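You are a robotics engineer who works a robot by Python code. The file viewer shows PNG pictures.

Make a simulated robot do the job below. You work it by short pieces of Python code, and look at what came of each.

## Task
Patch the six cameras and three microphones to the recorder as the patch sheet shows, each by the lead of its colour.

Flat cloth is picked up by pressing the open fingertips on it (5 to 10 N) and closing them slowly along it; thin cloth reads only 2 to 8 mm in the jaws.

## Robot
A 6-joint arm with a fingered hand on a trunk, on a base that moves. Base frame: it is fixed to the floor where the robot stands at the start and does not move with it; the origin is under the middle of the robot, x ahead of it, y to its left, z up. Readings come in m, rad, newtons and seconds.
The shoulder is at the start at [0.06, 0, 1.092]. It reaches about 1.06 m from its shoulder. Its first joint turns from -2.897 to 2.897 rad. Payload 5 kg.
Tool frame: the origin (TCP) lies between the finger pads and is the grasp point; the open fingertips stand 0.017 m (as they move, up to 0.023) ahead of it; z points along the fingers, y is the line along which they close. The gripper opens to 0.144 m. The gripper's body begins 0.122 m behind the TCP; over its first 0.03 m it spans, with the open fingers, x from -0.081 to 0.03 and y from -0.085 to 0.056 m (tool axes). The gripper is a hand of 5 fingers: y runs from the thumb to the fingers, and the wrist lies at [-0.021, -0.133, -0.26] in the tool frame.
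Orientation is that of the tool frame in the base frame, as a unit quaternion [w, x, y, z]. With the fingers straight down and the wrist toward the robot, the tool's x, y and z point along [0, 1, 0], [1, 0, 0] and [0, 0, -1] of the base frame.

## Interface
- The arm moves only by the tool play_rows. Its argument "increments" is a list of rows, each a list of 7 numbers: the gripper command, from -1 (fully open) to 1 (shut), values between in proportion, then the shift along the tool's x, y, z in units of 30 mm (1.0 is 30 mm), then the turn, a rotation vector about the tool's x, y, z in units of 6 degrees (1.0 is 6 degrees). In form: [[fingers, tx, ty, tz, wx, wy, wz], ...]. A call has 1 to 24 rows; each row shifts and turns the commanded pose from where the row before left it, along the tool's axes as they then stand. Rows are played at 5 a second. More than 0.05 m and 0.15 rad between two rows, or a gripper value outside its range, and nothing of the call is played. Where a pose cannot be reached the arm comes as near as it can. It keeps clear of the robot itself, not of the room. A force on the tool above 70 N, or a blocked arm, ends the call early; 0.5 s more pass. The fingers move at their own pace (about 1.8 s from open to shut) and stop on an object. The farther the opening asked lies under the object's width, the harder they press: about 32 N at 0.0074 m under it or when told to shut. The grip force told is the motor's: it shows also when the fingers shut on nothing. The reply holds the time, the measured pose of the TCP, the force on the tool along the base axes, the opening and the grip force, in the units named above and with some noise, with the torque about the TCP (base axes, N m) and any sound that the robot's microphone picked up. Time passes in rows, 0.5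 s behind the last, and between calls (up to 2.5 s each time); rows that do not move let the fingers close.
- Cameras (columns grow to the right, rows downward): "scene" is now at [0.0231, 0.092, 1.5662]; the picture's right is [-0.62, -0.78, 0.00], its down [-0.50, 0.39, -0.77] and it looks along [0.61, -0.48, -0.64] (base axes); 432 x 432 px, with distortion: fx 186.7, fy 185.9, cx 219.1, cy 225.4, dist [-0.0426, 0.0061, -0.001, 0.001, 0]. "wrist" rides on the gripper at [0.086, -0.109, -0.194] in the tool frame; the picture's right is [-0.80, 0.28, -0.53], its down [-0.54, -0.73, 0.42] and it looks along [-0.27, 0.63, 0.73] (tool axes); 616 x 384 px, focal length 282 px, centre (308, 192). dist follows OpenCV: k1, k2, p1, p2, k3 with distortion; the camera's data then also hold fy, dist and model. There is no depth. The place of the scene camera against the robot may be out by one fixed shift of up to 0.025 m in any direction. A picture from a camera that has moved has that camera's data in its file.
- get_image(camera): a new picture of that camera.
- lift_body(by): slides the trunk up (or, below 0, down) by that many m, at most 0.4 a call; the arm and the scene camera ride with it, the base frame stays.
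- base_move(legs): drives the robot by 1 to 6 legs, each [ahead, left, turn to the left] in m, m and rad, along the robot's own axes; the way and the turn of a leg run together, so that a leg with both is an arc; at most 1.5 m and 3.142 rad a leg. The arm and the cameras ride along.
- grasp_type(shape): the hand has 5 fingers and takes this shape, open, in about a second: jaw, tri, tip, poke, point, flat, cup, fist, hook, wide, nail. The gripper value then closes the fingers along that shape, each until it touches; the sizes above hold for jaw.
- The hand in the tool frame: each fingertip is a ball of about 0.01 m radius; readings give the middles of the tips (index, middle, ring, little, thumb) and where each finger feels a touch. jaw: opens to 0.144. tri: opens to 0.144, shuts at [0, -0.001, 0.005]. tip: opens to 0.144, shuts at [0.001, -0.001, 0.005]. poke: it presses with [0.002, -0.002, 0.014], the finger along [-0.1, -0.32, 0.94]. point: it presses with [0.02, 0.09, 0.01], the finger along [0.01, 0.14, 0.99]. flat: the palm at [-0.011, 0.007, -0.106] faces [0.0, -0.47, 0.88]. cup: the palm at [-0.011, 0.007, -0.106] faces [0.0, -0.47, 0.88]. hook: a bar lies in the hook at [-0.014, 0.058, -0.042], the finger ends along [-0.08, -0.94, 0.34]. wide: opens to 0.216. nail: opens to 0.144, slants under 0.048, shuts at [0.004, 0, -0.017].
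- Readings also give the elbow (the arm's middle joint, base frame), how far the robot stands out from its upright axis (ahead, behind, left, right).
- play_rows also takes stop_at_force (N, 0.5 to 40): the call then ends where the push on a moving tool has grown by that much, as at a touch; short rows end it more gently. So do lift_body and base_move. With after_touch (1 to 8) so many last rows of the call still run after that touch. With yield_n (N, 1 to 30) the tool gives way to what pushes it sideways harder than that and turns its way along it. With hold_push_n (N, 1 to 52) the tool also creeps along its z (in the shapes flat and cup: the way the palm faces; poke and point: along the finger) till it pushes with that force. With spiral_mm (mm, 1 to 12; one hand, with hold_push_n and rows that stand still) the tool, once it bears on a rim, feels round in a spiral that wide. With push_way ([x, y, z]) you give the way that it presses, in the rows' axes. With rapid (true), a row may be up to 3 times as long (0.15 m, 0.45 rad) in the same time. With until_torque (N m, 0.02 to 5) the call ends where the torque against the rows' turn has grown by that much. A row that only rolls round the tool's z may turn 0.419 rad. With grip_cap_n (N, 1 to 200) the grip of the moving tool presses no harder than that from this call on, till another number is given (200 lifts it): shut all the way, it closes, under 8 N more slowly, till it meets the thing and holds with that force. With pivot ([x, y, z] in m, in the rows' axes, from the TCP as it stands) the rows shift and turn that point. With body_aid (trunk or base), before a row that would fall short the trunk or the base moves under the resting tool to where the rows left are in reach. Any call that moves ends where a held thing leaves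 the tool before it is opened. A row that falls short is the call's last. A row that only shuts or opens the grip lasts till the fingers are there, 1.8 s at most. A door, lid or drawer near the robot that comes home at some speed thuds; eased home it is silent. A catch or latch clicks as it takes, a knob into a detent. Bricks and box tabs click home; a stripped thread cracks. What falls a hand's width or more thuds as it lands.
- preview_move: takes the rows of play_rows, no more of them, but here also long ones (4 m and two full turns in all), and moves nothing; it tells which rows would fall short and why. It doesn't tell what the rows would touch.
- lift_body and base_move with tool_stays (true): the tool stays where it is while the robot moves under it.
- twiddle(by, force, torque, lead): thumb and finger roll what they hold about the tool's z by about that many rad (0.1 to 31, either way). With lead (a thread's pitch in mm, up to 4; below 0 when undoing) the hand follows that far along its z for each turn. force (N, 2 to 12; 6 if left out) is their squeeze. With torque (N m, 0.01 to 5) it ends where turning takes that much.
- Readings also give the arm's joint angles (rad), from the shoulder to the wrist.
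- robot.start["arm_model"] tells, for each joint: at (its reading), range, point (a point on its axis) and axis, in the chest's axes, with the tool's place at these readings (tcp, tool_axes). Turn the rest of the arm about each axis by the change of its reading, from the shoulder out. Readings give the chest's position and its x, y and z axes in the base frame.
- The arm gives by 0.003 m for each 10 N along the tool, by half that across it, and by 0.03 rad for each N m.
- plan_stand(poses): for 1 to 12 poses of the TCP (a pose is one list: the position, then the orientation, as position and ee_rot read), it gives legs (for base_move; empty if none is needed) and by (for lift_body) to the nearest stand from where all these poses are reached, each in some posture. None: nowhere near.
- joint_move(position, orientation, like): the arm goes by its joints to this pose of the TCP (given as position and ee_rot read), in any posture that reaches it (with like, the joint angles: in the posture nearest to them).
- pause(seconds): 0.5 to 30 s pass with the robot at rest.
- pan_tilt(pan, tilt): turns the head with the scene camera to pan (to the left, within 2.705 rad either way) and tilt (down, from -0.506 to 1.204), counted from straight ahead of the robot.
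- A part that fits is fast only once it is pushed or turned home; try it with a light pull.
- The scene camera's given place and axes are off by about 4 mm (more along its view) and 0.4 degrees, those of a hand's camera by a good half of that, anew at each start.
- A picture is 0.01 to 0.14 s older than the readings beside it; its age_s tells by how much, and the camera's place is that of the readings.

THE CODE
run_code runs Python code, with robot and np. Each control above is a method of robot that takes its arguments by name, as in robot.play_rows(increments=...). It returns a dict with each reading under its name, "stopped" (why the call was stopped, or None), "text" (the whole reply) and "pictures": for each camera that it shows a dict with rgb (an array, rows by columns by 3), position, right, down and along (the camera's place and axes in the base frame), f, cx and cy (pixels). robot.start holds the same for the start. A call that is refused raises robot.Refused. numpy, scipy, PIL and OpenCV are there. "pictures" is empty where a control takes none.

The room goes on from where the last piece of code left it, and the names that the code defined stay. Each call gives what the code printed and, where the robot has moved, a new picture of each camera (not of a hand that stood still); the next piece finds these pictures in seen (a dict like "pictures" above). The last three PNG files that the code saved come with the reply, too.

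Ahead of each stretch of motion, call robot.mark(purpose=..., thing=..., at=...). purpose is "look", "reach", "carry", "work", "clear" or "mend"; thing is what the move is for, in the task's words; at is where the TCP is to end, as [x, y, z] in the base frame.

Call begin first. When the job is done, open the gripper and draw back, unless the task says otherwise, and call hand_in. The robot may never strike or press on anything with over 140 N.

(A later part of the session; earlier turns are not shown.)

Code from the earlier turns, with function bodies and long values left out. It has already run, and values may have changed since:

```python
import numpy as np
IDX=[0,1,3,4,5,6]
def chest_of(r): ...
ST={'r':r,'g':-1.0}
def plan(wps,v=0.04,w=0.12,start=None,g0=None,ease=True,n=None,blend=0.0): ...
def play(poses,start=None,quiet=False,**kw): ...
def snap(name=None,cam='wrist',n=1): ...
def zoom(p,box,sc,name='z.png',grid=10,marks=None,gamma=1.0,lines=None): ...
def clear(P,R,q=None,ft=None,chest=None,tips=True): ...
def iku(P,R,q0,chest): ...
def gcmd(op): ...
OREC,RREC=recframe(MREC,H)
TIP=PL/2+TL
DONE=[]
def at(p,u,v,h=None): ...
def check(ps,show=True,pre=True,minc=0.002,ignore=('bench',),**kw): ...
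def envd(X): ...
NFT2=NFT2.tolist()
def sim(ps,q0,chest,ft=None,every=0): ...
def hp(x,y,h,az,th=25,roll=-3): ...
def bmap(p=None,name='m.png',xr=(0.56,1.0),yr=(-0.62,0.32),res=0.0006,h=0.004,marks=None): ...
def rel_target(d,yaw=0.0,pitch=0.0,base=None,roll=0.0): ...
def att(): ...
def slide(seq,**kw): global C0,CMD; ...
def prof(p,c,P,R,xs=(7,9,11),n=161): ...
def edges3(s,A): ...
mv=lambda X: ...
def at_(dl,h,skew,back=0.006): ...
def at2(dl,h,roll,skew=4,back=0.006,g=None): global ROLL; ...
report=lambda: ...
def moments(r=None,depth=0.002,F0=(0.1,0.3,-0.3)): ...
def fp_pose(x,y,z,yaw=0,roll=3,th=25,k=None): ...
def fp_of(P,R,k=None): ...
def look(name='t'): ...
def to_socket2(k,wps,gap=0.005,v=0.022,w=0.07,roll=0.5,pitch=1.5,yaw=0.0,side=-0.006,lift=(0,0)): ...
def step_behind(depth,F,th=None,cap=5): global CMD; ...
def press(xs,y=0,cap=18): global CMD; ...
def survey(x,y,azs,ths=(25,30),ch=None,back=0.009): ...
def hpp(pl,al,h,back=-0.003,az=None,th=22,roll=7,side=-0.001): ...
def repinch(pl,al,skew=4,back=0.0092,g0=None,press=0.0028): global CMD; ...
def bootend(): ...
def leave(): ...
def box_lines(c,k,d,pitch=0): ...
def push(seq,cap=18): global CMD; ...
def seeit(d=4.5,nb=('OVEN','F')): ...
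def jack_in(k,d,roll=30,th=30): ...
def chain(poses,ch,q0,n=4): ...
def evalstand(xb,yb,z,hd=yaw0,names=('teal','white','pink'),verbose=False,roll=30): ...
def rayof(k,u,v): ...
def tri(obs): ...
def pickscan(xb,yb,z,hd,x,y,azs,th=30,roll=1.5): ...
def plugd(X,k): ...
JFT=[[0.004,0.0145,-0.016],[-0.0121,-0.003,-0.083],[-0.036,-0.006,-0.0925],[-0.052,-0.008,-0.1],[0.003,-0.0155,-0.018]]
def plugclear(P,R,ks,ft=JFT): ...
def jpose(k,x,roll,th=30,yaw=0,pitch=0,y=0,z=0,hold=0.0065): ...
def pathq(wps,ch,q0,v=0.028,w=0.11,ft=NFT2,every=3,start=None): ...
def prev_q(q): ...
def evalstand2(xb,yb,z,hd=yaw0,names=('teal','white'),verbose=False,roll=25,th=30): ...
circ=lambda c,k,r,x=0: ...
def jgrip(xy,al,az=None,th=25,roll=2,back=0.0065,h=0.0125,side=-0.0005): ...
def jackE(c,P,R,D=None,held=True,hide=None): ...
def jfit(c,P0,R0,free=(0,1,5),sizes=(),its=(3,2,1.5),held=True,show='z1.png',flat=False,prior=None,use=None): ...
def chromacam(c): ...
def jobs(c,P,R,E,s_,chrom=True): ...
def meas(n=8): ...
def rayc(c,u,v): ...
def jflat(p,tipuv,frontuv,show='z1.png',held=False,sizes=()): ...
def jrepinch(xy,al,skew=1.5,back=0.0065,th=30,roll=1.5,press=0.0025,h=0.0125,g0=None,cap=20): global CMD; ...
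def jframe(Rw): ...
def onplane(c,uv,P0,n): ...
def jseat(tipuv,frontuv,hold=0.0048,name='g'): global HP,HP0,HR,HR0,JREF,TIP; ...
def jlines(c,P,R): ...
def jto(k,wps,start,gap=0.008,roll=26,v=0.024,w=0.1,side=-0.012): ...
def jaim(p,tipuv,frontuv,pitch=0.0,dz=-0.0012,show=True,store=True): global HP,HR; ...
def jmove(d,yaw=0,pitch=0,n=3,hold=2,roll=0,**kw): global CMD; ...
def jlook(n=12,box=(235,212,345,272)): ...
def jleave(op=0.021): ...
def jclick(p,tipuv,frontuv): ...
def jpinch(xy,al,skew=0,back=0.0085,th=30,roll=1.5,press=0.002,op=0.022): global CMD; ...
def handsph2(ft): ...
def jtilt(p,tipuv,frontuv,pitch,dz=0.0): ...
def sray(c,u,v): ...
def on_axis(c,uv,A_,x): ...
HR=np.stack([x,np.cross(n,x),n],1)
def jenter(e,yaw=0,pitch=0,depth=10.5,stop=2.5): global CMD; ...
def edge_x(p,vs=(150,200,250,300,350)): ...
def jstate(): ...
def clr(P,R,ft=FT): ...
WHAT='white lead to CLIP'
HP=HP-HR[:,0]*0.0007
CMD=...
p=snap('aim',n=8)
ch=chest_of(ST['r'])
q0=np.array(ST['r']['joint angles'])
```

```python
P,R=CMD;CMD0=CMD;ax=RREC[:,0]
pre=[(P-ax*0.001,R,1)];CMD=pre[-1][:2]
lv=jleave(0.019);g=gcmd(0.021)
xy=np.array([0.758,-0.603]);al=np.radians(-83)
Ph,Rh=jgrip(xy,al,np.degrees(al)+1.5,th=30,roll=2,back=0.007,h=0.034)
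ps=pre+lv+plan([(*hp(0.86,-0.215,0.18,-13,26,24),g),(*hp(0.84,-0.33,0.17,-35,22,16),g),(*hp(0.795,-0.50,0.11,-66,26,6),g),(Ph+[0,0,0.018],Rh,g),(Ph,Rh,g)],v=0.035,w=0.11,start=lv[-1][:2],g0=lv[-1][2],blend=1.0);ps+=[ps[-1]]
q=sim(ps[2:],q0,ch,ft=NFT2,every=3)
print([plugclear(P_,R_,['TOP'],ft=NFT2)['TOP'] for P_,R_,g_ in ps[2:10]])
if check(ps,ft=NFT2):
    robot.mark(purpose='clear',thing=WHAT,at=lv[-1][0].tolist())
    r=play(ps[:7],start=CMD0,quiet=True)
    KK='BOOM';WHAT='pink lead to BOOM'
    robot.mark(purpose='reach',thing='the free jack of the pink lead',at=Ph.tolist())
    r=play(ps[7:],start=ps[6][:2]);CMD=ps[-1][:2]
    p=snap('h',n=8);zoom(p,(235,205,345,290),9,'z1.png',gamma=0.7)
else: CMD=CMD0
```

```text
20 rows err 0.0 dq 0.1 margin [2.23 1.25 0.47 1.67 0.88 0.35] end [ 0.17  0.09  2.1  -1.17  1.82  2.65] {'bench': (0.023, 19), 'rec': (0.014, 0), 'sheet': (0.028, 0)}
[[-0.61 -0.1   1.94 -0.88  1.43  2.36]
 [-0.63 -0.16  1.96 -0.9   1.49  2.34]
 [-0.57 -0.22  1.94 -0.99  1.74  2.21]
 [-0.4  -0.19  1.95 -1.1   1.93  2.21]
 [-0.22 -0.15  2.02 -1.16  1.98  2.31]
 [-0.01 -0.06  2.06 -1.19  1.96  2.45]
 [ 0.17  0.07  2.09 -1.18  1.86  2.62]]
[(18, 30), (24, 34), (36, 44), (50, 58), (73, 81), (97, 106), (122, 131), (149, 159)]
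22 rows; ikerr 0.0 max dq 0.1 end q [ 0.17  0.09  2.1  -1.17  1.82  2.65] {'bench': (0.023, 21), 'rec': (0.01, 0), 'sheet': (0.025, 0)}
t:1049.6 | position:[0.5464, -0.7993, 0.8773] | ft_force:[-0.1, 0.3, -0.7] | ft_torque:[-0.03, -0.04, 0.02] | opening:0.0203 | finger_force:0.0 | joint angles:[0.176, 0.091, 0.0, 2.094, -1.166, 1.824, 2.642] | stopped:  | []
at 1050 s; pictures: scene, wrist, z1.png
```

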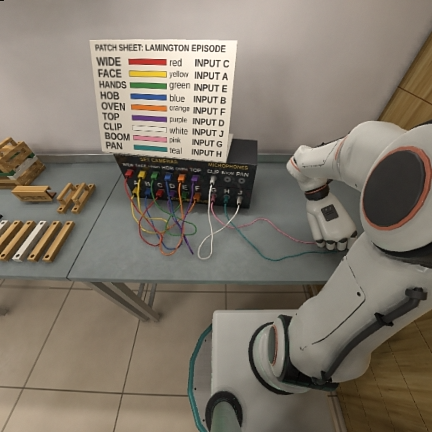

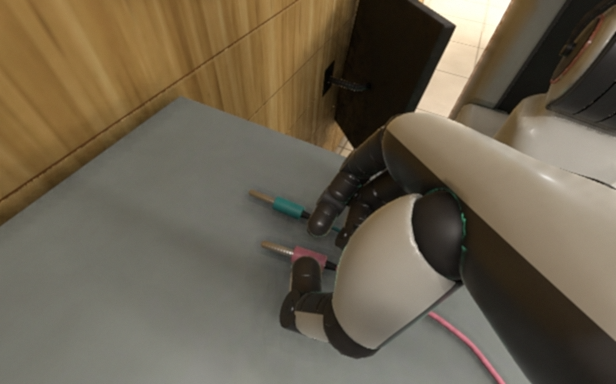

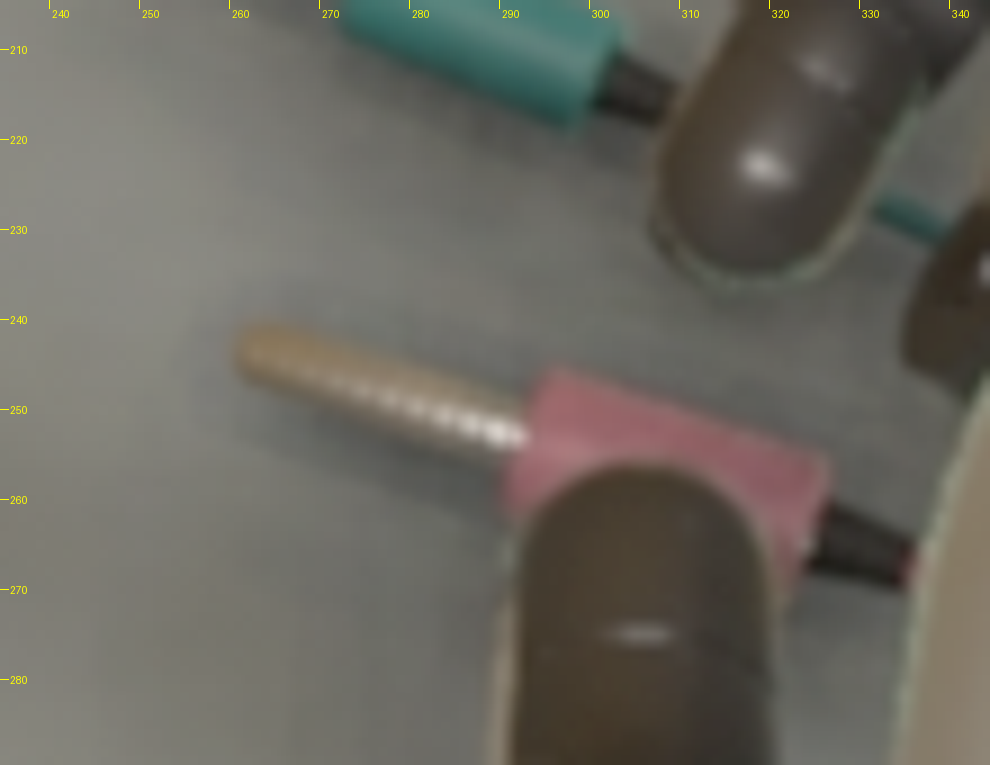

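```python
xy,al=jclick(p,(260.3,243),(292.3,253))
u=np.array([np.cos(al),np.sin(al)]);n=np.array([-u[1],u[0]])
for uv,h_ in [((301,213.5),0.0065),((309,217),0.005),((335,228.5),0.003)]:
    d=at(p,*uv,h_)[:2]-xy;print(np.round([d@u*1000,d@n*1000],1))
ok=jrepinch(xy,al,skew=1.5,back=0.0065,th=30,roll=1.0,cap=20);print(ok,ST['r']['opening'],ST['r']['touch'])
```

```text
jack [ 0.7569 -0.5981] -81.9 pin 29.5
[ 20.7 -41.1]
[ 12.6 -40.8]
[-13.9 -37.9]
[ -2.    4.5 -22.1] [ 0.15  0.12  2.13 -1.15  1.78  2.7 ] {'bench': 0.002}
None [-0.7, -0.2, 4.4] [[0.002, 0.0106, -0.0145], None, None, None, [0.001, -0.009, -0.0148]] [ 0.7545 -0.5906  0.009 ]
t:1052.8 | position:[0.5471, -0.7936, 0.8543] | ft_force:[-1.0, 1.0, 6.9] | mean force:[-0.44, 0.2, 5.98] | ft_torque:[0.06, 0.05, 0.01] | opening:0.0091 | finger_force:19.7 | joint angles:[0.159, 0.122, 0.0, 2.128, -1.148, 1.766, 2.71] | stopped:  | ['touch: [[0.0033, 0.0076, -0.0128], -, -, -, [0.0038, -0.0055, -0.0147]]']
[0.0052, 0.013, -0.017] [0.004, -0.0144, -0.0185]
eased to [-0.77, 0.95, 2.04] 0.0086 20.0 [[0.0022, 0.007, -0.0143], None, None, None, [0.0041, -0.0056, -0.0149]]
[ 0.7559 -0.5902  0.0112]
True 0.0086 [[0.0022, 0.007, -0.0143], None, None, None, [0.0041, -0.0056, -0.0149]]
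at 1054 s; pictures: scene, wrist, z1.png
```

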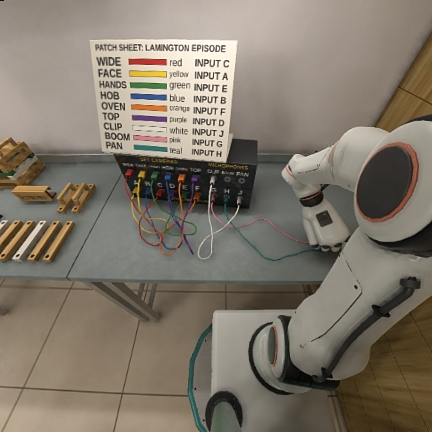

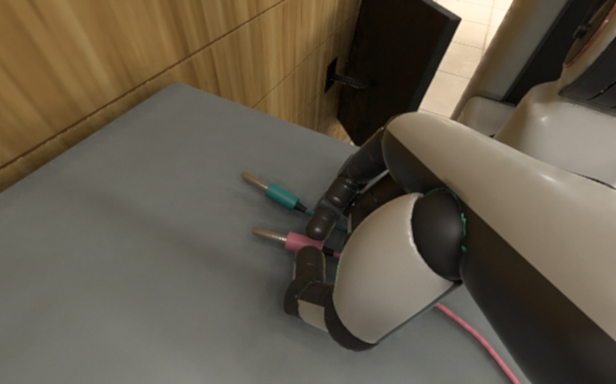

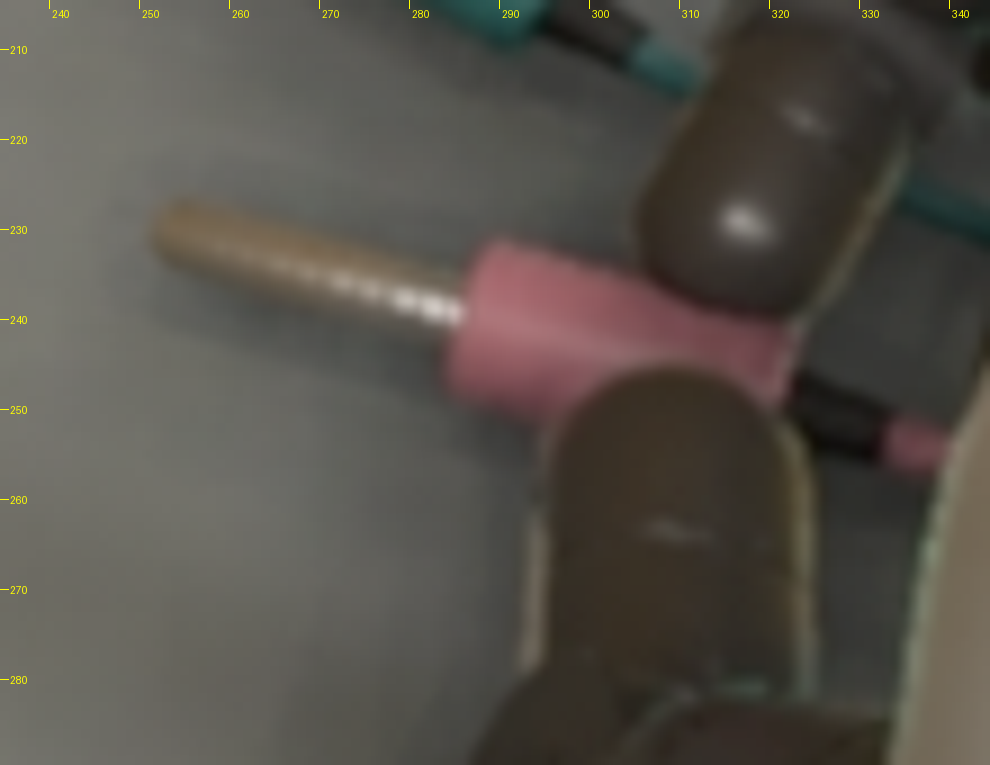

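```python
jseat((251,229.8),(285.8,239.7),hold=0.0047)
HP=HP-HR[:,0]*0.0007;HP0=HP.copy()
ch=chest_of(ST['r'])
wps=[hp(0.762,-0.582,0.05,-78,29,3),hp(0.795,-0.48,0.135,-57,26,10),hp(0.83,-0.335,0.16,-26,23,20)]
st=(CMD[0]+[0,0,0.006],CMD[1])
ps=[(CMD[0]+[0,0,0.002],CMD[1],1),(*st,1)]+jto('BOOM',wps,st,gap=0.007,roll=26,v=0.024)
N=len(ps);ps=[(P+(RREC[:,1]*0.0005-[0,0,0.001])*min(1,max(0,i-3)/(N-10)),R,g) for i,(P,R,g) in enumerate(ps)]
q=sim(ps,ST['r']['joint angles'],ch,ft=JFT,every=4)
print([plugclear(P,R,['CLIP'])['CLIP'] for P,R,g in ps[-8:]]);print([round(envd((P+R@(HP+HR[:,0]*TIP))[None])['rec'][0]*1000) for P,R,g in ps[-14:]])
if check(ps,ft=JFT):
    robot.mark(purpose='carry',thing=WHAT,at=ps[-1][0].tolist())
    r=play(ps,start=CMD);CMD=ps[-1][:2]
    p=jlook()
```

```text
held [ 7.7  0.5 -4.7] 1.2 pin 29.5
26 rows err 0.0 dq 0.08 margin [2.25 1.14 0.44 1.69 0.93 0.29] end [-0.6  -0.27  2.1  -0.89  1.42  2.35] {'bench': (0.003, 0)}
[[ 0.16  0.12  2.13 -1.15  1.77  2.71]
 [ 0.13  0.04  2.11 -1.16  1.83  2.61]
 [-0.04 -0.15  2.11 -1.17  1.9   2.42]
 [-0.22 -0.26  2.09 -1.13  1.89  2.28]
 [-0.38 -0.32  2.08 -1.01  1.76  2.18]
 [-0.57 -0.31  2.1  -0.94  1.6   2.3 ]
 [-0.6  -0.27  2.11 -0.89  1.42  2.35]]
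[(84, 82), (65, 61), (49, 43), (37, 31), (30, 26), (26, 24), (25, 23), (25, 23)]
[150, 123, 96, 70, 47, 30, 28, 28, 26, 20, 14, 9, 7, 7]
26 rows; ikerr 0.0 max dq 0.08 end q [-0.6  -0.27  2.1  -0.89  1.42  2.35] {'bench': (0.003, 0), 'rec': (0.046, 24)}
t:1059.2 | position:[0.7697, -0.4589, 0.9811] | ft_force:[-0.1, -0.5, -0.2] | ft_torque:[-0.03, 0.01, 0.0] | opening:0.006 | finger_force:8.8 | joint angles:[-0.588, -0.269, 0.0, 2.107, -0.881, 1.405, 2.351] | stopped:  | ['touch: [[0.0036, 0.0069, -0.0142], -, -, -, [0.0023, -0.0063, -0.0145]]']
FP [-58.3  -1.6   2.6] tip if no slip [-7.8  0.8 -1.5]
at 1059 s; pictures: scene, wrist, z1.png
```

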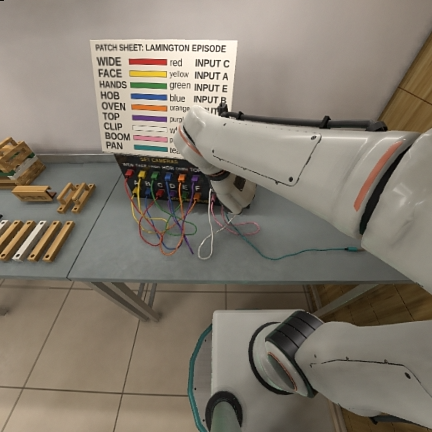

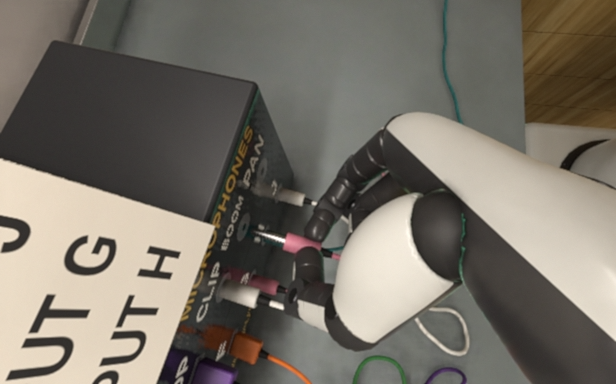

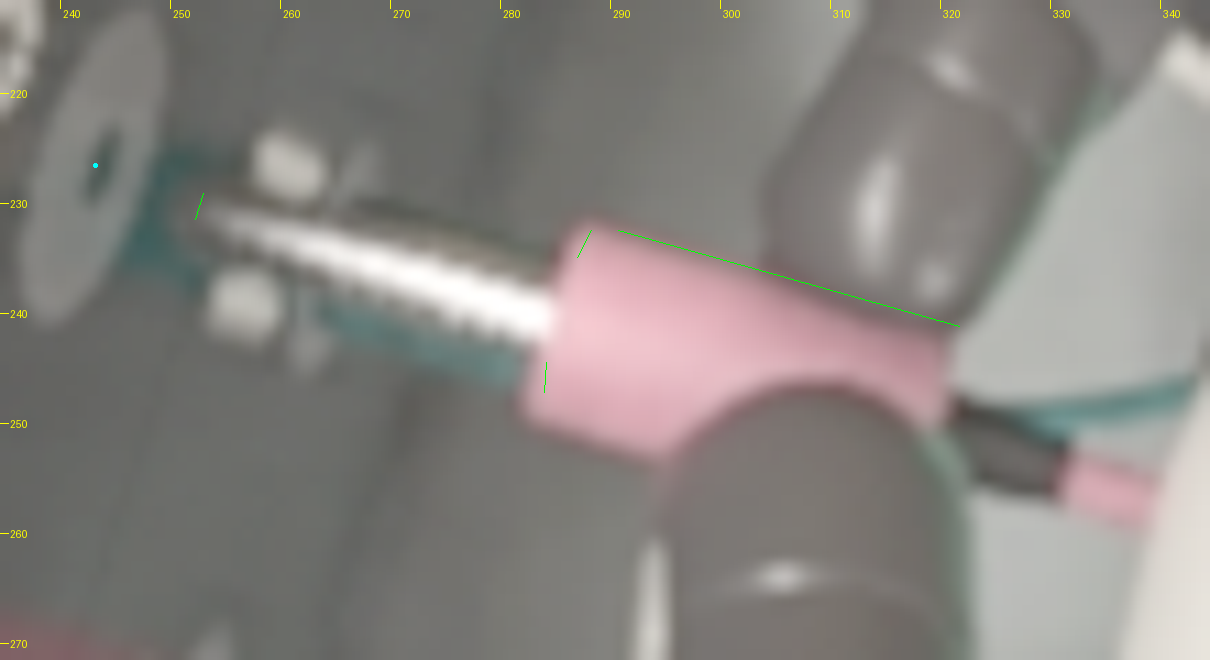

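```python
e,a=jaim(p,(249.9,231.0),(284.2,240.6),pitch=0.5,show=False)
p=jenter(e*1000,yaw=-np.degrees(a[0]),pitch=np.degrees(a[1]),depth=10.5,stop=2.5)
```

```text
tilt 0.5: tip [-5.9  1.9 -1.8] yaw 0.3 up 0.7 pin 29.1 | by reading [-4.5  3.4 -2. ] in hand [ 1.9  0.5 -1.1] 0.6
F [ 0.4 -0.1  1. ] 0.006 8.7 [[0.0027, 0.0058, -0.0143], None, None, None, [0.0038, -0.0057, -0.0146]] stopped in row 10: the force on the tool changed by as much as was asked; the commanded pose now lies on the row's line, as far along as the tool got
FP [-42.2  -3.5   5.1] tip if no slip [10.2 -0.5  0.3]
at 1062 s; pictures: scene, wrist, z1.png
```

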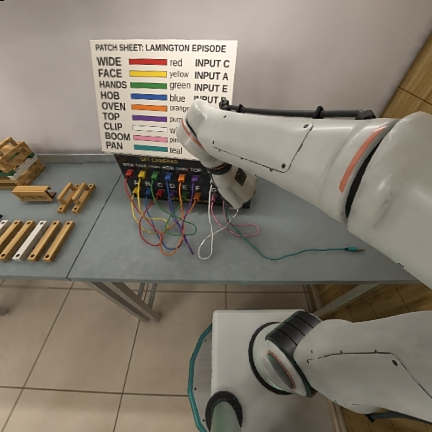

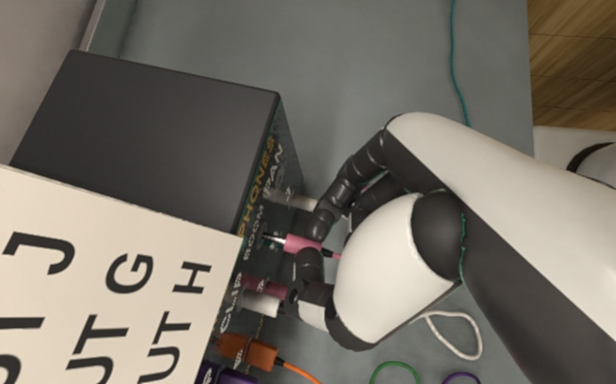

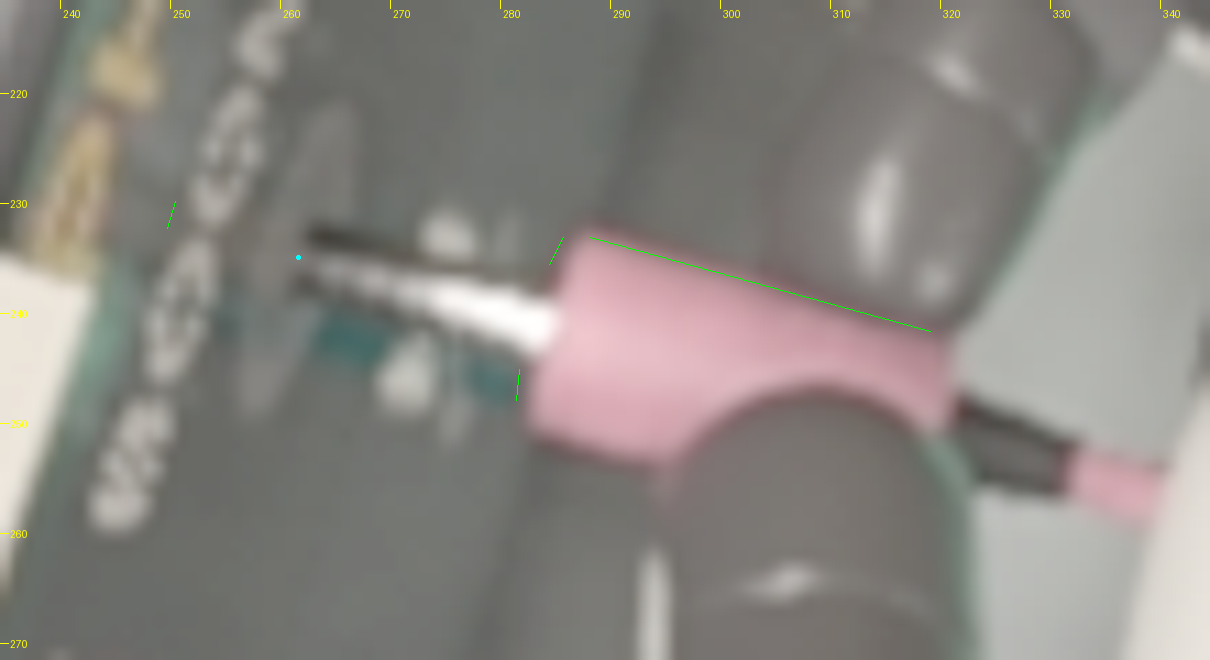

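```python
r=jmove((18,1.1,0.6),n=7,stop_at_force=14.5)
moments(depth=0.01);print(fp_of(*meas()))
p=snap('aim',n=8);zoom(p,(255,212,365,282),9,'z1.png',gamma=0.5)
```

```text
F [-13.9  -0.9   2.2] 0.006 19.8 [[0.0024, 0.0059, -0.0118], None, None, None, [0.0033, -0.0064, -0.0132]] [] 
   moments at the slot [-0.004  0.109  0.035]
(array([-29.2,  -2.9,   6.7]), array([-1.8, 27. , 29.2]))
at 1064 s; pictures: scene, wrist, z1.png
```

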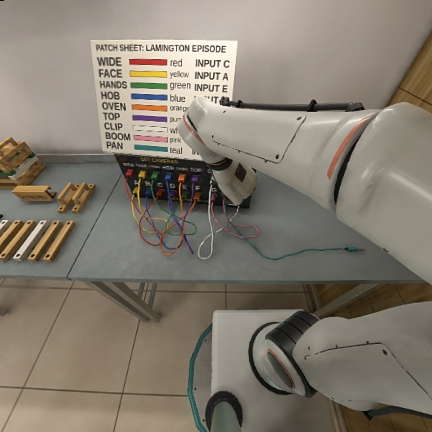

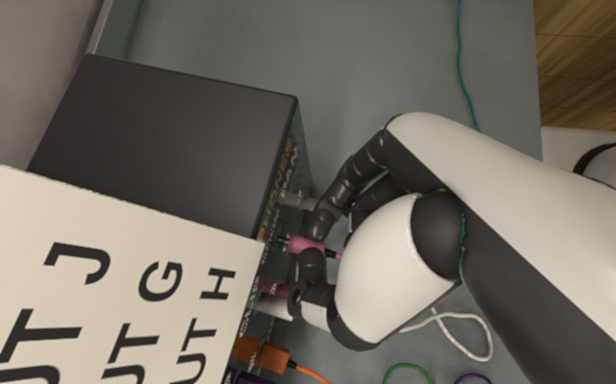

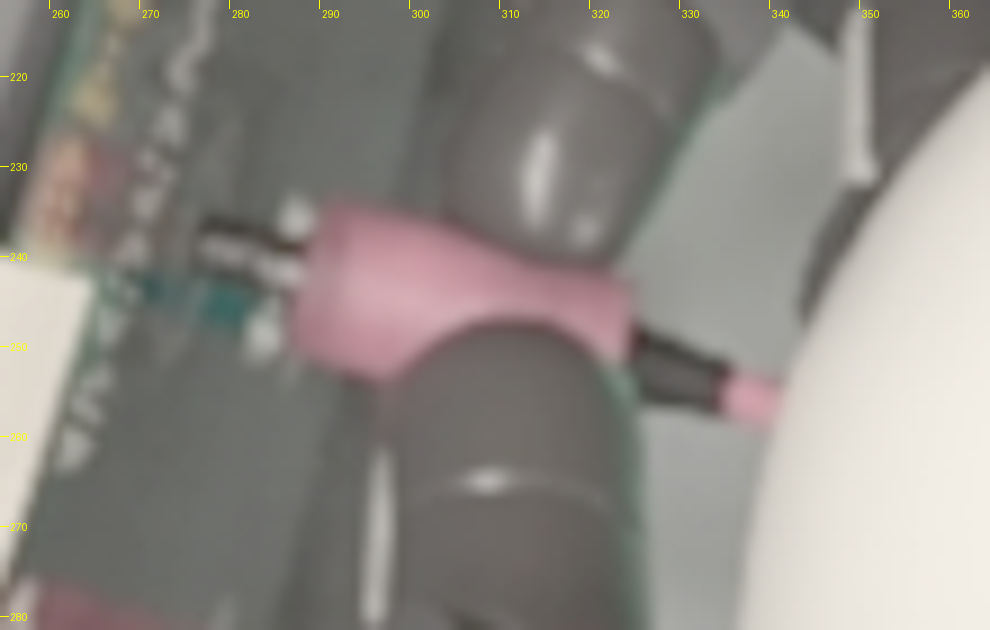

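```python
def jpath(ds,**kw):
    global CMD
    ps=[(*rel_target(np.array(d,float)*1e-3,0,0,CMD),1) for d in ds]
    r=play(ps,start=CMD,quiet=True,**kw);CMD=ps[-1][:2] if not r['stopped'] else meas()
    print('F',np.round(RREC.T@np.array(r.get('mean force',r['ft_force'])),1),r['opening'],r['finger_force'],[l for l in r['text'].split('\n') if 'heard' in l],r['stopped'] or '');return r
r=jpath([(0.5,-0.2,0.8),(2,-0.3,1.4),(4,-0.3,1.5),(6,-0.3,1.5),(8,-0.3,1.5),(10,-0.3,1.5),(11,-0.3,1.5),(11,-0.3,1.5),(11,-0.3,1.5)],stop_at_force=3.5)
moments(depth=0.01);print(fp_of(*meas()))
p=snap('aim',n=8);zoom(p,(255,212,365,282),9,'z1.png',gamma=0.5)
```

```text
F [-4.5 -0.9  0.7] 0.0055 20.0 ['heard: snap'] stopped in row 8: the force on the tool changed by as much as was asked; the commanded pose now lies on the row's line, as far along as the tool got
   moments at the slot [-0.035  0.051  0.093]
(array([-19.1,  -1.9,   6.3]), array([-1.8, 27. , 29. ]))
at 1066 s; pictures: scene, wrist, z1.png
```

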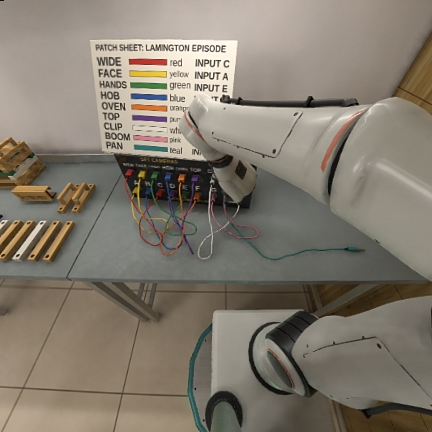

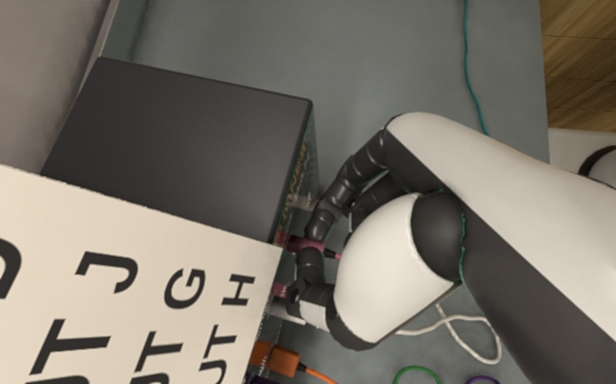

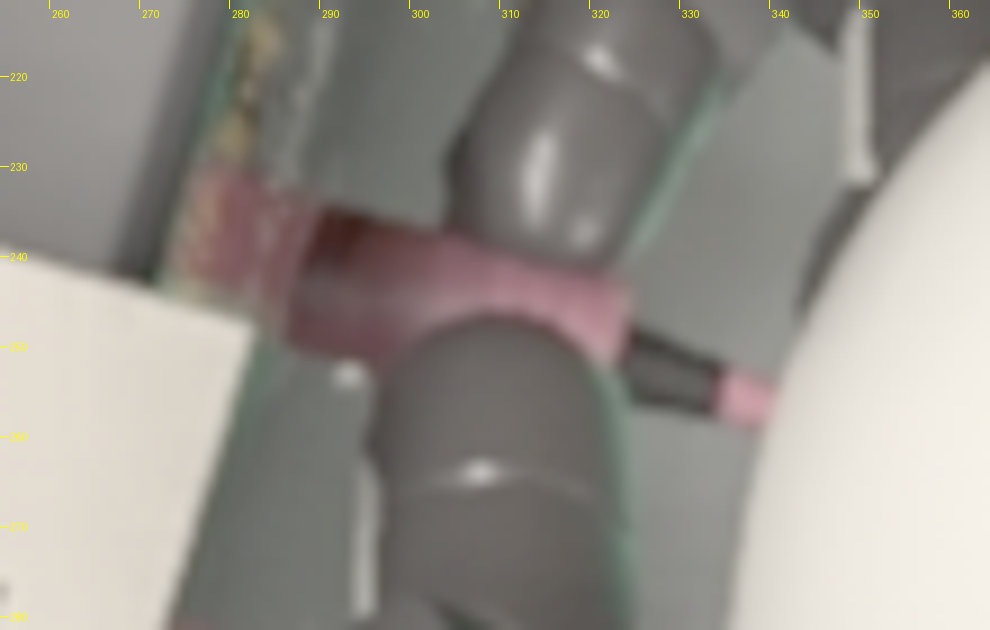

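```python
DONE.append('BOOM')
pS=bmap(xr=(0.62,0.95),yr=(-0.75,-0.1),res=0.0005)
```

```text
at 1066 s; pictures: m.png
```

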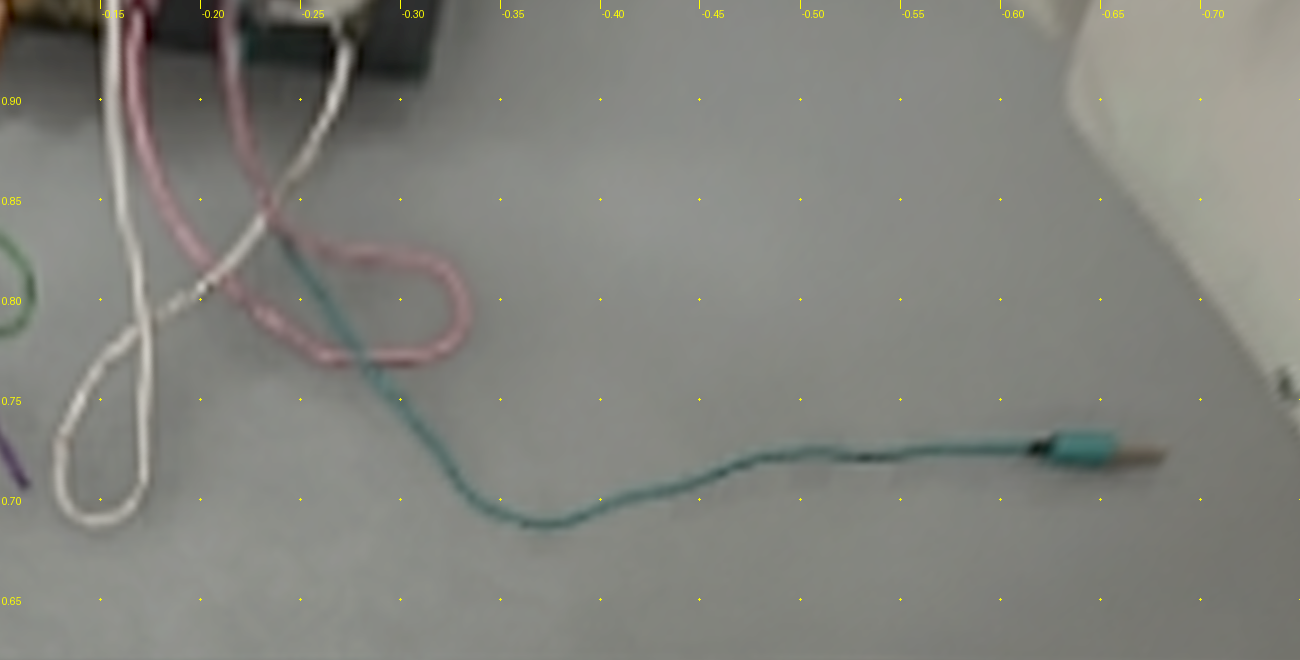

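```python
P,R=CMD;CMD0=CMD;ax=RREC[:,0];ch=chest_of(ST['r']);q0=np.array(ST['r']['joint angles'])
pre=[(P-ax*0.001,R,1)];CMD=pre[-1][:2]
lv=jleave(0.019);g=gcmd(0.021)
xy=np.array([0.723,-0.635]);al=np.radians(-93)
Ph,Rh=jgrip(xy,al,np.degrees(al)+1.5,th=30,roll=2,back=0.007,h=0.034)
ps=pre+lv+plan([(*hp(0.855,-0.26,0.178,-15,26,24),g),(*hp(0.825,-0.37,0.165,-40,23,16),g),(*hp(0.77,-0.53,0.11,-74,26,6),g),(Ph+[0,0,0.018],Rh,g),(Ph,Rh,g)],v=0.035,w=0.11,start=lv[-1][:2],g0=lv[-1][2],blend=1.0);ps+=[ps[-1]]
q=sim(ps[2:],q0,ch,ft=NFT2,every=3)
print([plugclear(P_,R_,['CLIP'],ft=NFT2)['CLIP'] for P_,R_,g_ in ps[2:10]])
if check(ps,ft=NFT2):
    robot.mark(purpose='clear',thing=WHAT,at=lv[-1][0].tolist())
    r=play(ps[:7],start=CMD0,quiet=True)
    KK='PAN';WHAT='teal lead to PAN'
    robot.mark(purpose='reach',thing='the free jack of the teal lead',at=Ph.tolist())
    r=play(ps[7:],start=ps[6][:2]);CMD=ps[-1][:2]
    p=snap('h',n=8);zoom(p,(235,205,345,290),9,'z1.png',gamma=0.7)
else: CMD=CMD0
```

```text
21 rows err 0.0 dq 0.1 margin [2.32 1.18 0.48 1.68 0.85 0.33] end [ 0.3   0.1   2.09 -1.15  1.86  2.67] {'bench': (0.023, 20), 'rec': (0.014, 0), 'sheet': (0.027, 0)}
[[-0.52 -0.18  2.01 -0.86  1.39  2.3 ]
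 [-0.54 -0.24  2.03 -0.88  1.46  2.27]
 [-0.49 -0.29  2.01 -0.98  1.71  2.19]
 [-0.35 -0.25  2.01 -1.09  1.9   2.23]
 [-0.18 -0.2   2.05 -1.15  1.99  2.32]
 [ 0.03 -0.09  2.05 -1.18  2.01  2.43]
 [ 0.25  0.04  2.07 -1.18  1.93  2.59]
 [ 0.3   0.1   2.09 -1.15  1.86  2.67]]
[(17, 25), (23, 29), (35, 38), (48, 51), (68, 70), (88, 90), (108, 111), (131, 134)]
23 rows; ikerr 0.0 max dq 0.1 end q [ 0.3   0.1   2.09 -1.15  1.86  2.67] {'bench': (0.023, 22), 'rec': (0.01, 0), 'sheet': (0.024, 0)}
t:1071.3 | position:[0.503, -0.8205, 0.875] | ft_force:[0.7, -0.4, -1.0] | ft_torque:[-0.02, -0.01, 0.03] | opening:0.0211 | finger_force:0.1 | joint angles:[0.304, 0.099, 0.0, 2.086, -1.15, 1.85, 2.665] | stopped:  | []
at 1071 s; pictures: scene, wrist, z1.png
```

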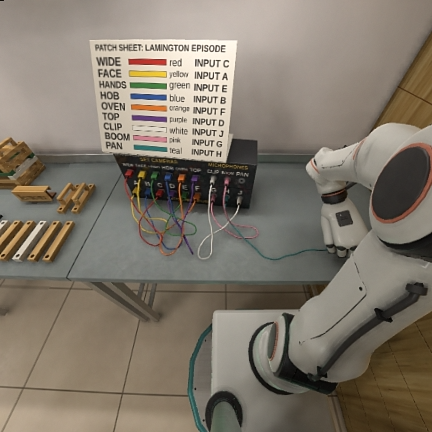

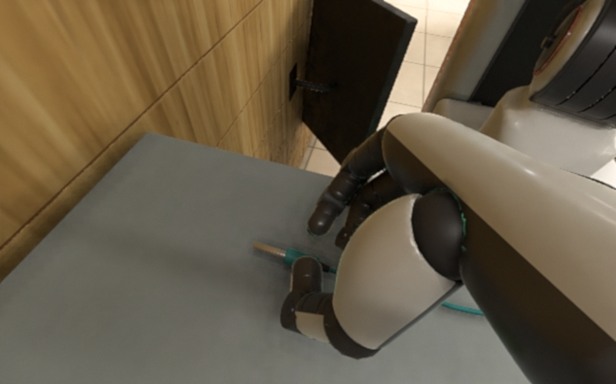

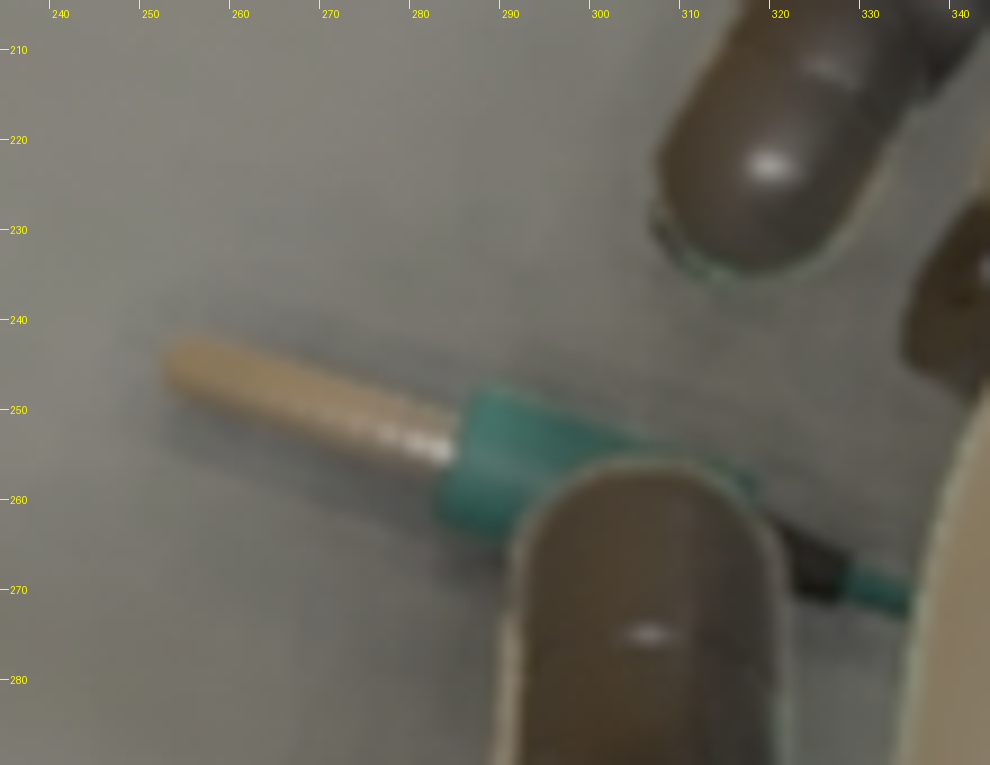

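```python
xy,al=jclick(p,(252.3,244.8),(285.2,255.2))
ok=jrepinch(xy,al,skew=1.5,back=0.006,th=30,roll=1.0,press=0.002,cap=20);print(ok,ST['r']['opening'],ST['r']['touch'])
```

```text
jack [ 0.7257 -0.6359] -92.0 pin 29.9
[  3.6  -0.5 -19.6] [ 0.29  0.14  2.1  -1.14  1.81  2.71] {'bench': 0.002}
None [-0.2, -0.5, 5.1] [[-0.0039, 0.0213, -0.0091], None, None, None, [-0.0026, -0.0155, -0.0074]] [ 0.7298 -0.6307  0.0121]
t:1074.4 | position:[0.507, -0.823, 0.8553] | ft_force:[0.2, -0.1, 1.5] | mean force:[-0.22, 0.52, 3.19] | ft_torque:[0.04, 0.01, -0.01] | opening:0.0086 | finger_force:8.8 | joint angles:[0.291, 0.155, 0.0, 2.087, -1.145, 1.805, 2.714] | stopped:  | ['touch: [[0.0031, 0.0064, -0.0151], -, -, -, [0.0024, -0.0067, -0.0163]]']
[0.005, 0.0134, -0.0172] [0.0041, -0.0148, -0.019]
eased to [-0.2, -0.16, 0.3] 0.0076 8.7 [[0.0029, 0.0058, -0.0154], None, None, None, [0.0026, -0.0065, -0.0153]]
[ 0.73   -0.63    0.0115]
True 0.0076 [[0.0029, 0.0058, -0.0154], None, None, None, [0.0026, -0.0065, -0.0153]]
at 1075 s; pictures: scene, wrist, z1.png
```

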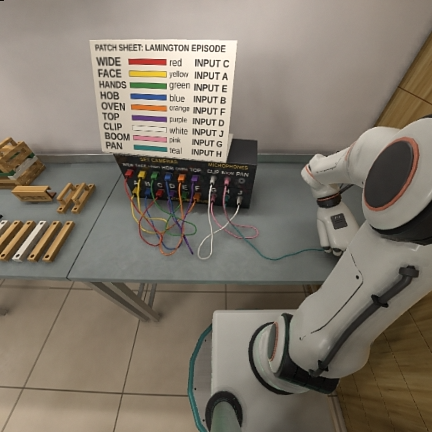

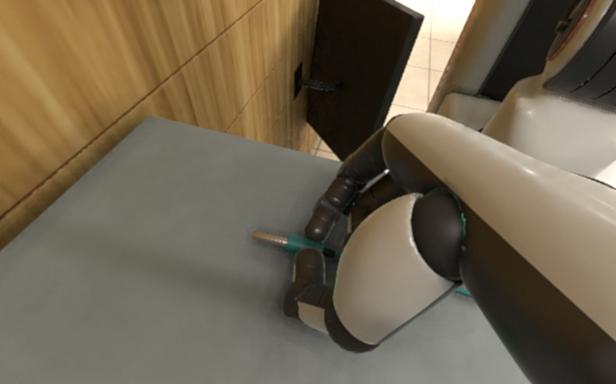

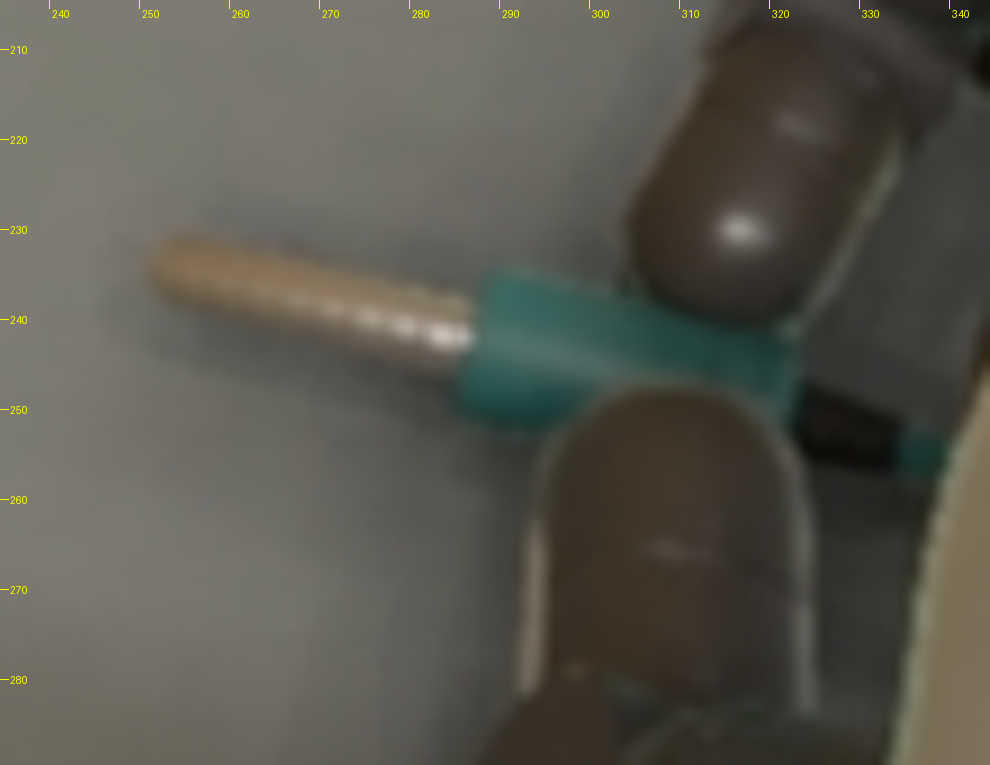

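```python
jseat((251,234),(287,242.7),hold=0.0049)
HP=HP-HR[:,0]*0.0007;HP0=HP.copy()
ch=chest_of(ST['r'])
wps=[hp(0.736,-0.62,0.05,-88,29,3),hp(0.775,-0.52,0.135,-65,26,10),hp(0.818,-0.38,0.16,-30,22,20)]
st=(CMD[0]+[0,0,0.006],CMD[1])
ps=[(CMD[0]+[0,0,0.002],CMD[1],1),(*st,1)]+jto('PAN',wps,st,gap=0.008,roll=26,v=0.024)
q=sim(ps,ST['r']['joint angles'],ch,ft=JFT,every=4)
print([plugclear(P,R,['BOOM'])['BOOM'] for P,R,g in ps[-8:]]);print([round(envd((P+R@(HP+HR[:,0]*TIP))[None])['rec'][0]*1000) for P,R,g in ps[-14:]])
if check(ps,ft=JFT):
    robot.mark(purpose='carry',thing=WHAT,at=ps[-1][0].tolist())
    r=play(ps,start=CMD);CMD=ps[-1][:2]
    p=jlook()
```

```text
held [ 6.   1.9 -4.9] 3.7 pin 29.8
26 rows err 0.0 dq 0.08 margin [2.36 1.09 0.4  1.69 0.92 0.29] end [-0.48 -0.34  2.15 -0.86  1.41  2.27] {'bench': (0.003, 0)}
[[ 0.29  0.16  2.09 -1.14  1.81  2.71]
 [ 0.26  0.07  2.08 -1.16  1.87  2.63]
 [ 0.09 -0.13  2.1  -1.17  1.92  2.44]
 [-0.1  -0.28  2.1  -1.13  1.9   2.27]
 [-0.25 -0.37  2.11 -1.01  1.76  2.12]
 [-0.45 -0.37  2.14 -0.93  1.61  2.22]
 [-0.49 -0.34  2.15 -0.86  1.42  2.27]]
[(86, 84), (66, 63), (49, 44), (36, 32), (30, 26), (26, 25), (25, 24), (25, 24)]
[199, 173, 146, 119, 93, 69, 48, 33, 28, 21, 15, 10, 8, 8]
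26 rows; ikerr 0.0 max dq 0.08 end q [-0.48 -0.34  2.15 -0.86  1.41  2.27] {'bench': (0.003, 0), 'rec': (0.046, 25)}
t:1081.3 | position:[0.7535, -0.5039, 0.9814] | ft_force:[0.3, 0.1, 0.6] | ft_torque:[-0.01, 0.02, -0.02] | opening:0.0057 | finger_force:9.1 | joint angles:[-0.476, -0.326, 0.0, 2.145, -0.862, 1.41, 2.264] | stopped:  | ['touch: [[0.0024, 0.0061, -0.0137], -, -, -, [0.0026, -0.0056, -0.0151]]']
FP [-55.4  -2.8   3.5] tip if no slip [-6.5  0.7 -0.3]
at 1081 s; pictures: scene, wrist, z1.png
```

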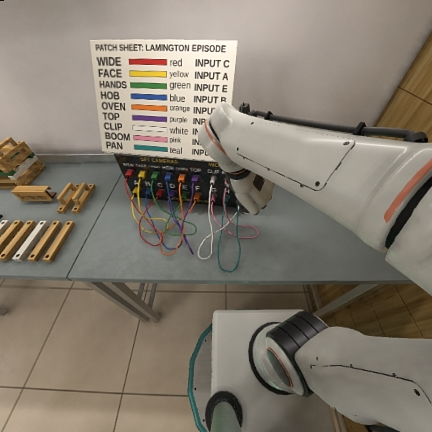

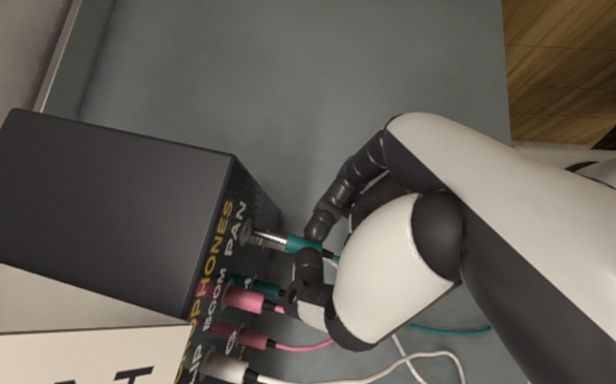

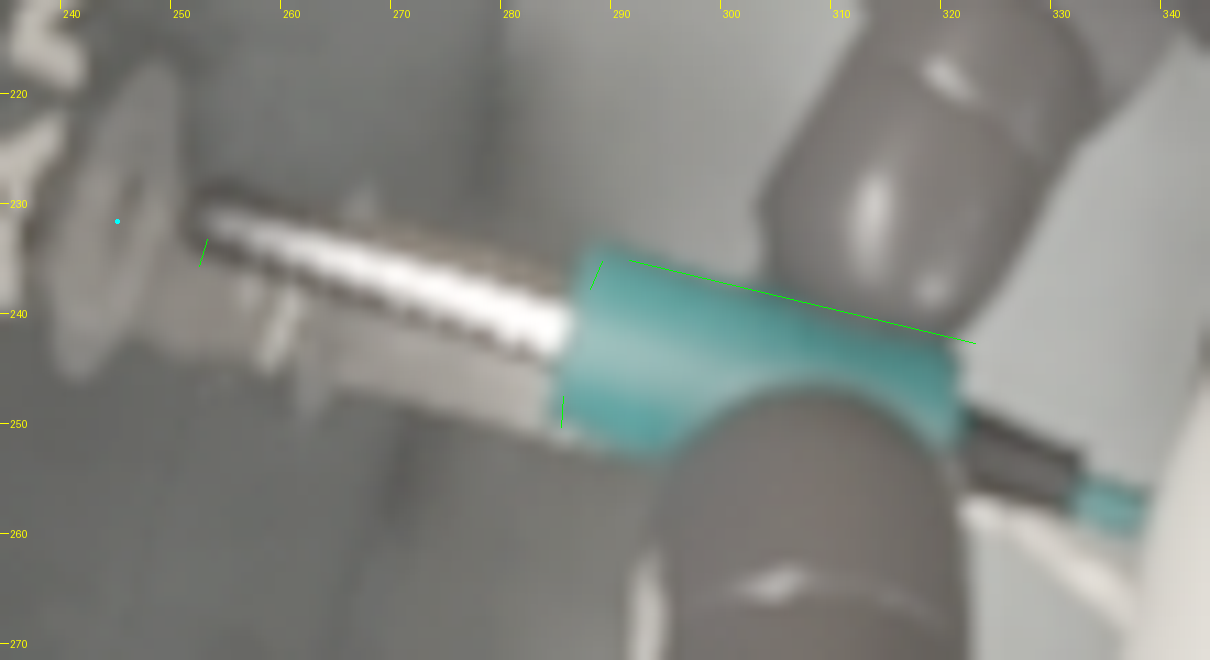

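```python
e,a=jaim(p,(251.0,231.0),(285.7,241.3),pitch=0.5,show=False)
p=jenter(e*1000,yaw=-np.degrees(a[0]),pitch=np.degrees(a[1]),depth=10.0,stop=2.5)
```

```text
tilt 0.5: tip [-3.8 -1.7 -2.3] yaw -2.8 up -1.0 pin 29.6 | by reading [-3.8 -0.5 -2.2] in hand [ 2.8 -0.7 -1.1] -3.0
F [-0.2  0.2  0. ] 0.0056 9.2 [[0.0036, 0.0063, -0.0142], None, None, None, [0.0035, -0.0064, -0.0148]] 
FP [-42.   -3.6   5. ] tip if no slip [ 9.5  0.1 -0. ]
at 1083 s; pictures: scene, wrist, z1.png
```

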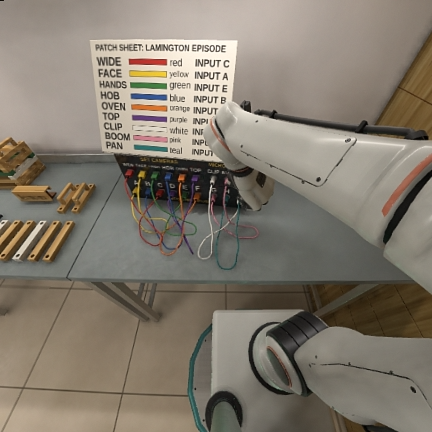

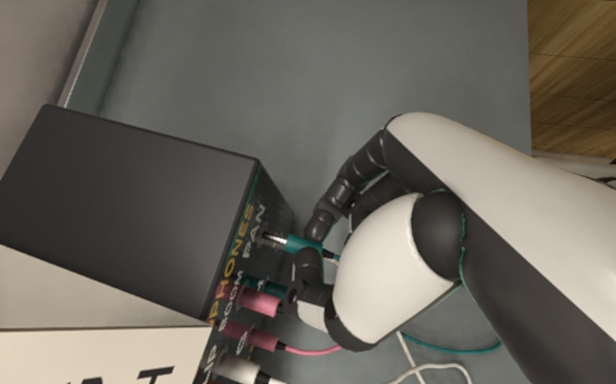

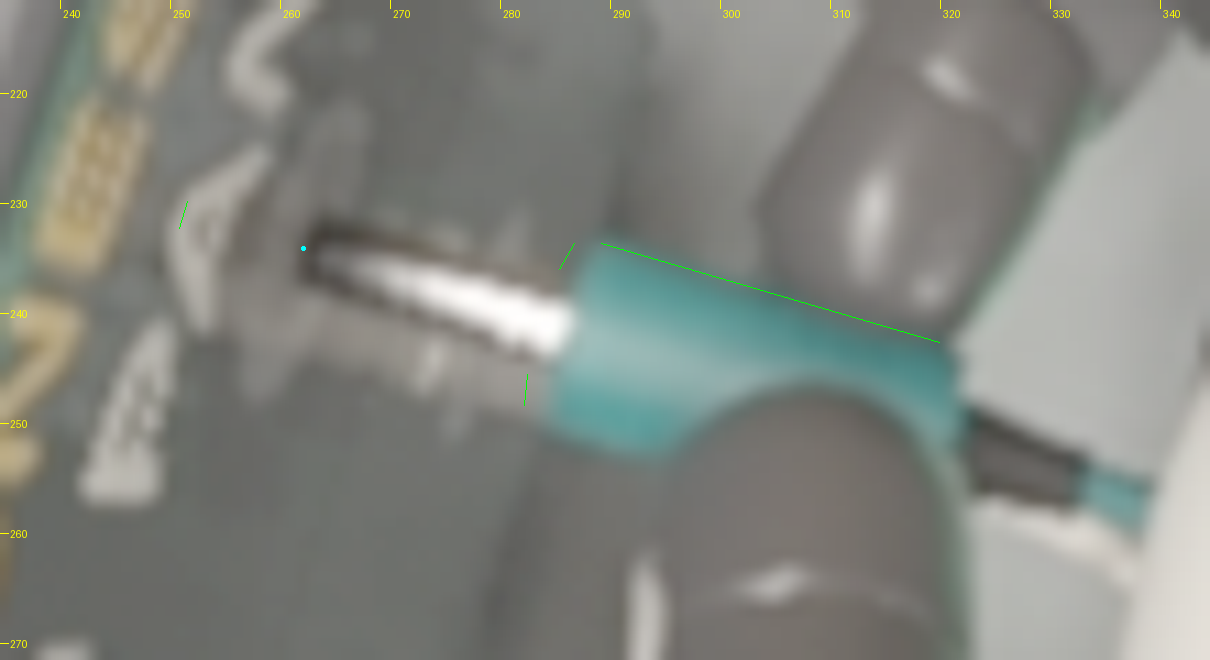

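```python
r=jmove((18,0.8,1.1),n=7,stop_at_force=14.5)
moments(depth=0.01);print(fp_of(*meas()))
p=snap('aim',n=8);zoom(p,(255,212,365,282),9,'z1.png',gamma=0.5)
```

```text
F [-11.2  -1.2  -0.1] 0.0057 20.0 [[0.0025, 0.0064, -0.012], None, None, None, [0.0019, -0.0067, -0.0135]] [] 
   moments at the slot [-0.006  0.047  0.063]
(array([-28.9,  -1.9,   5.5]), array([-0.7, 26.7, 29.3]))
at 1085 s; pictures: scene, wrist, z1.png
```

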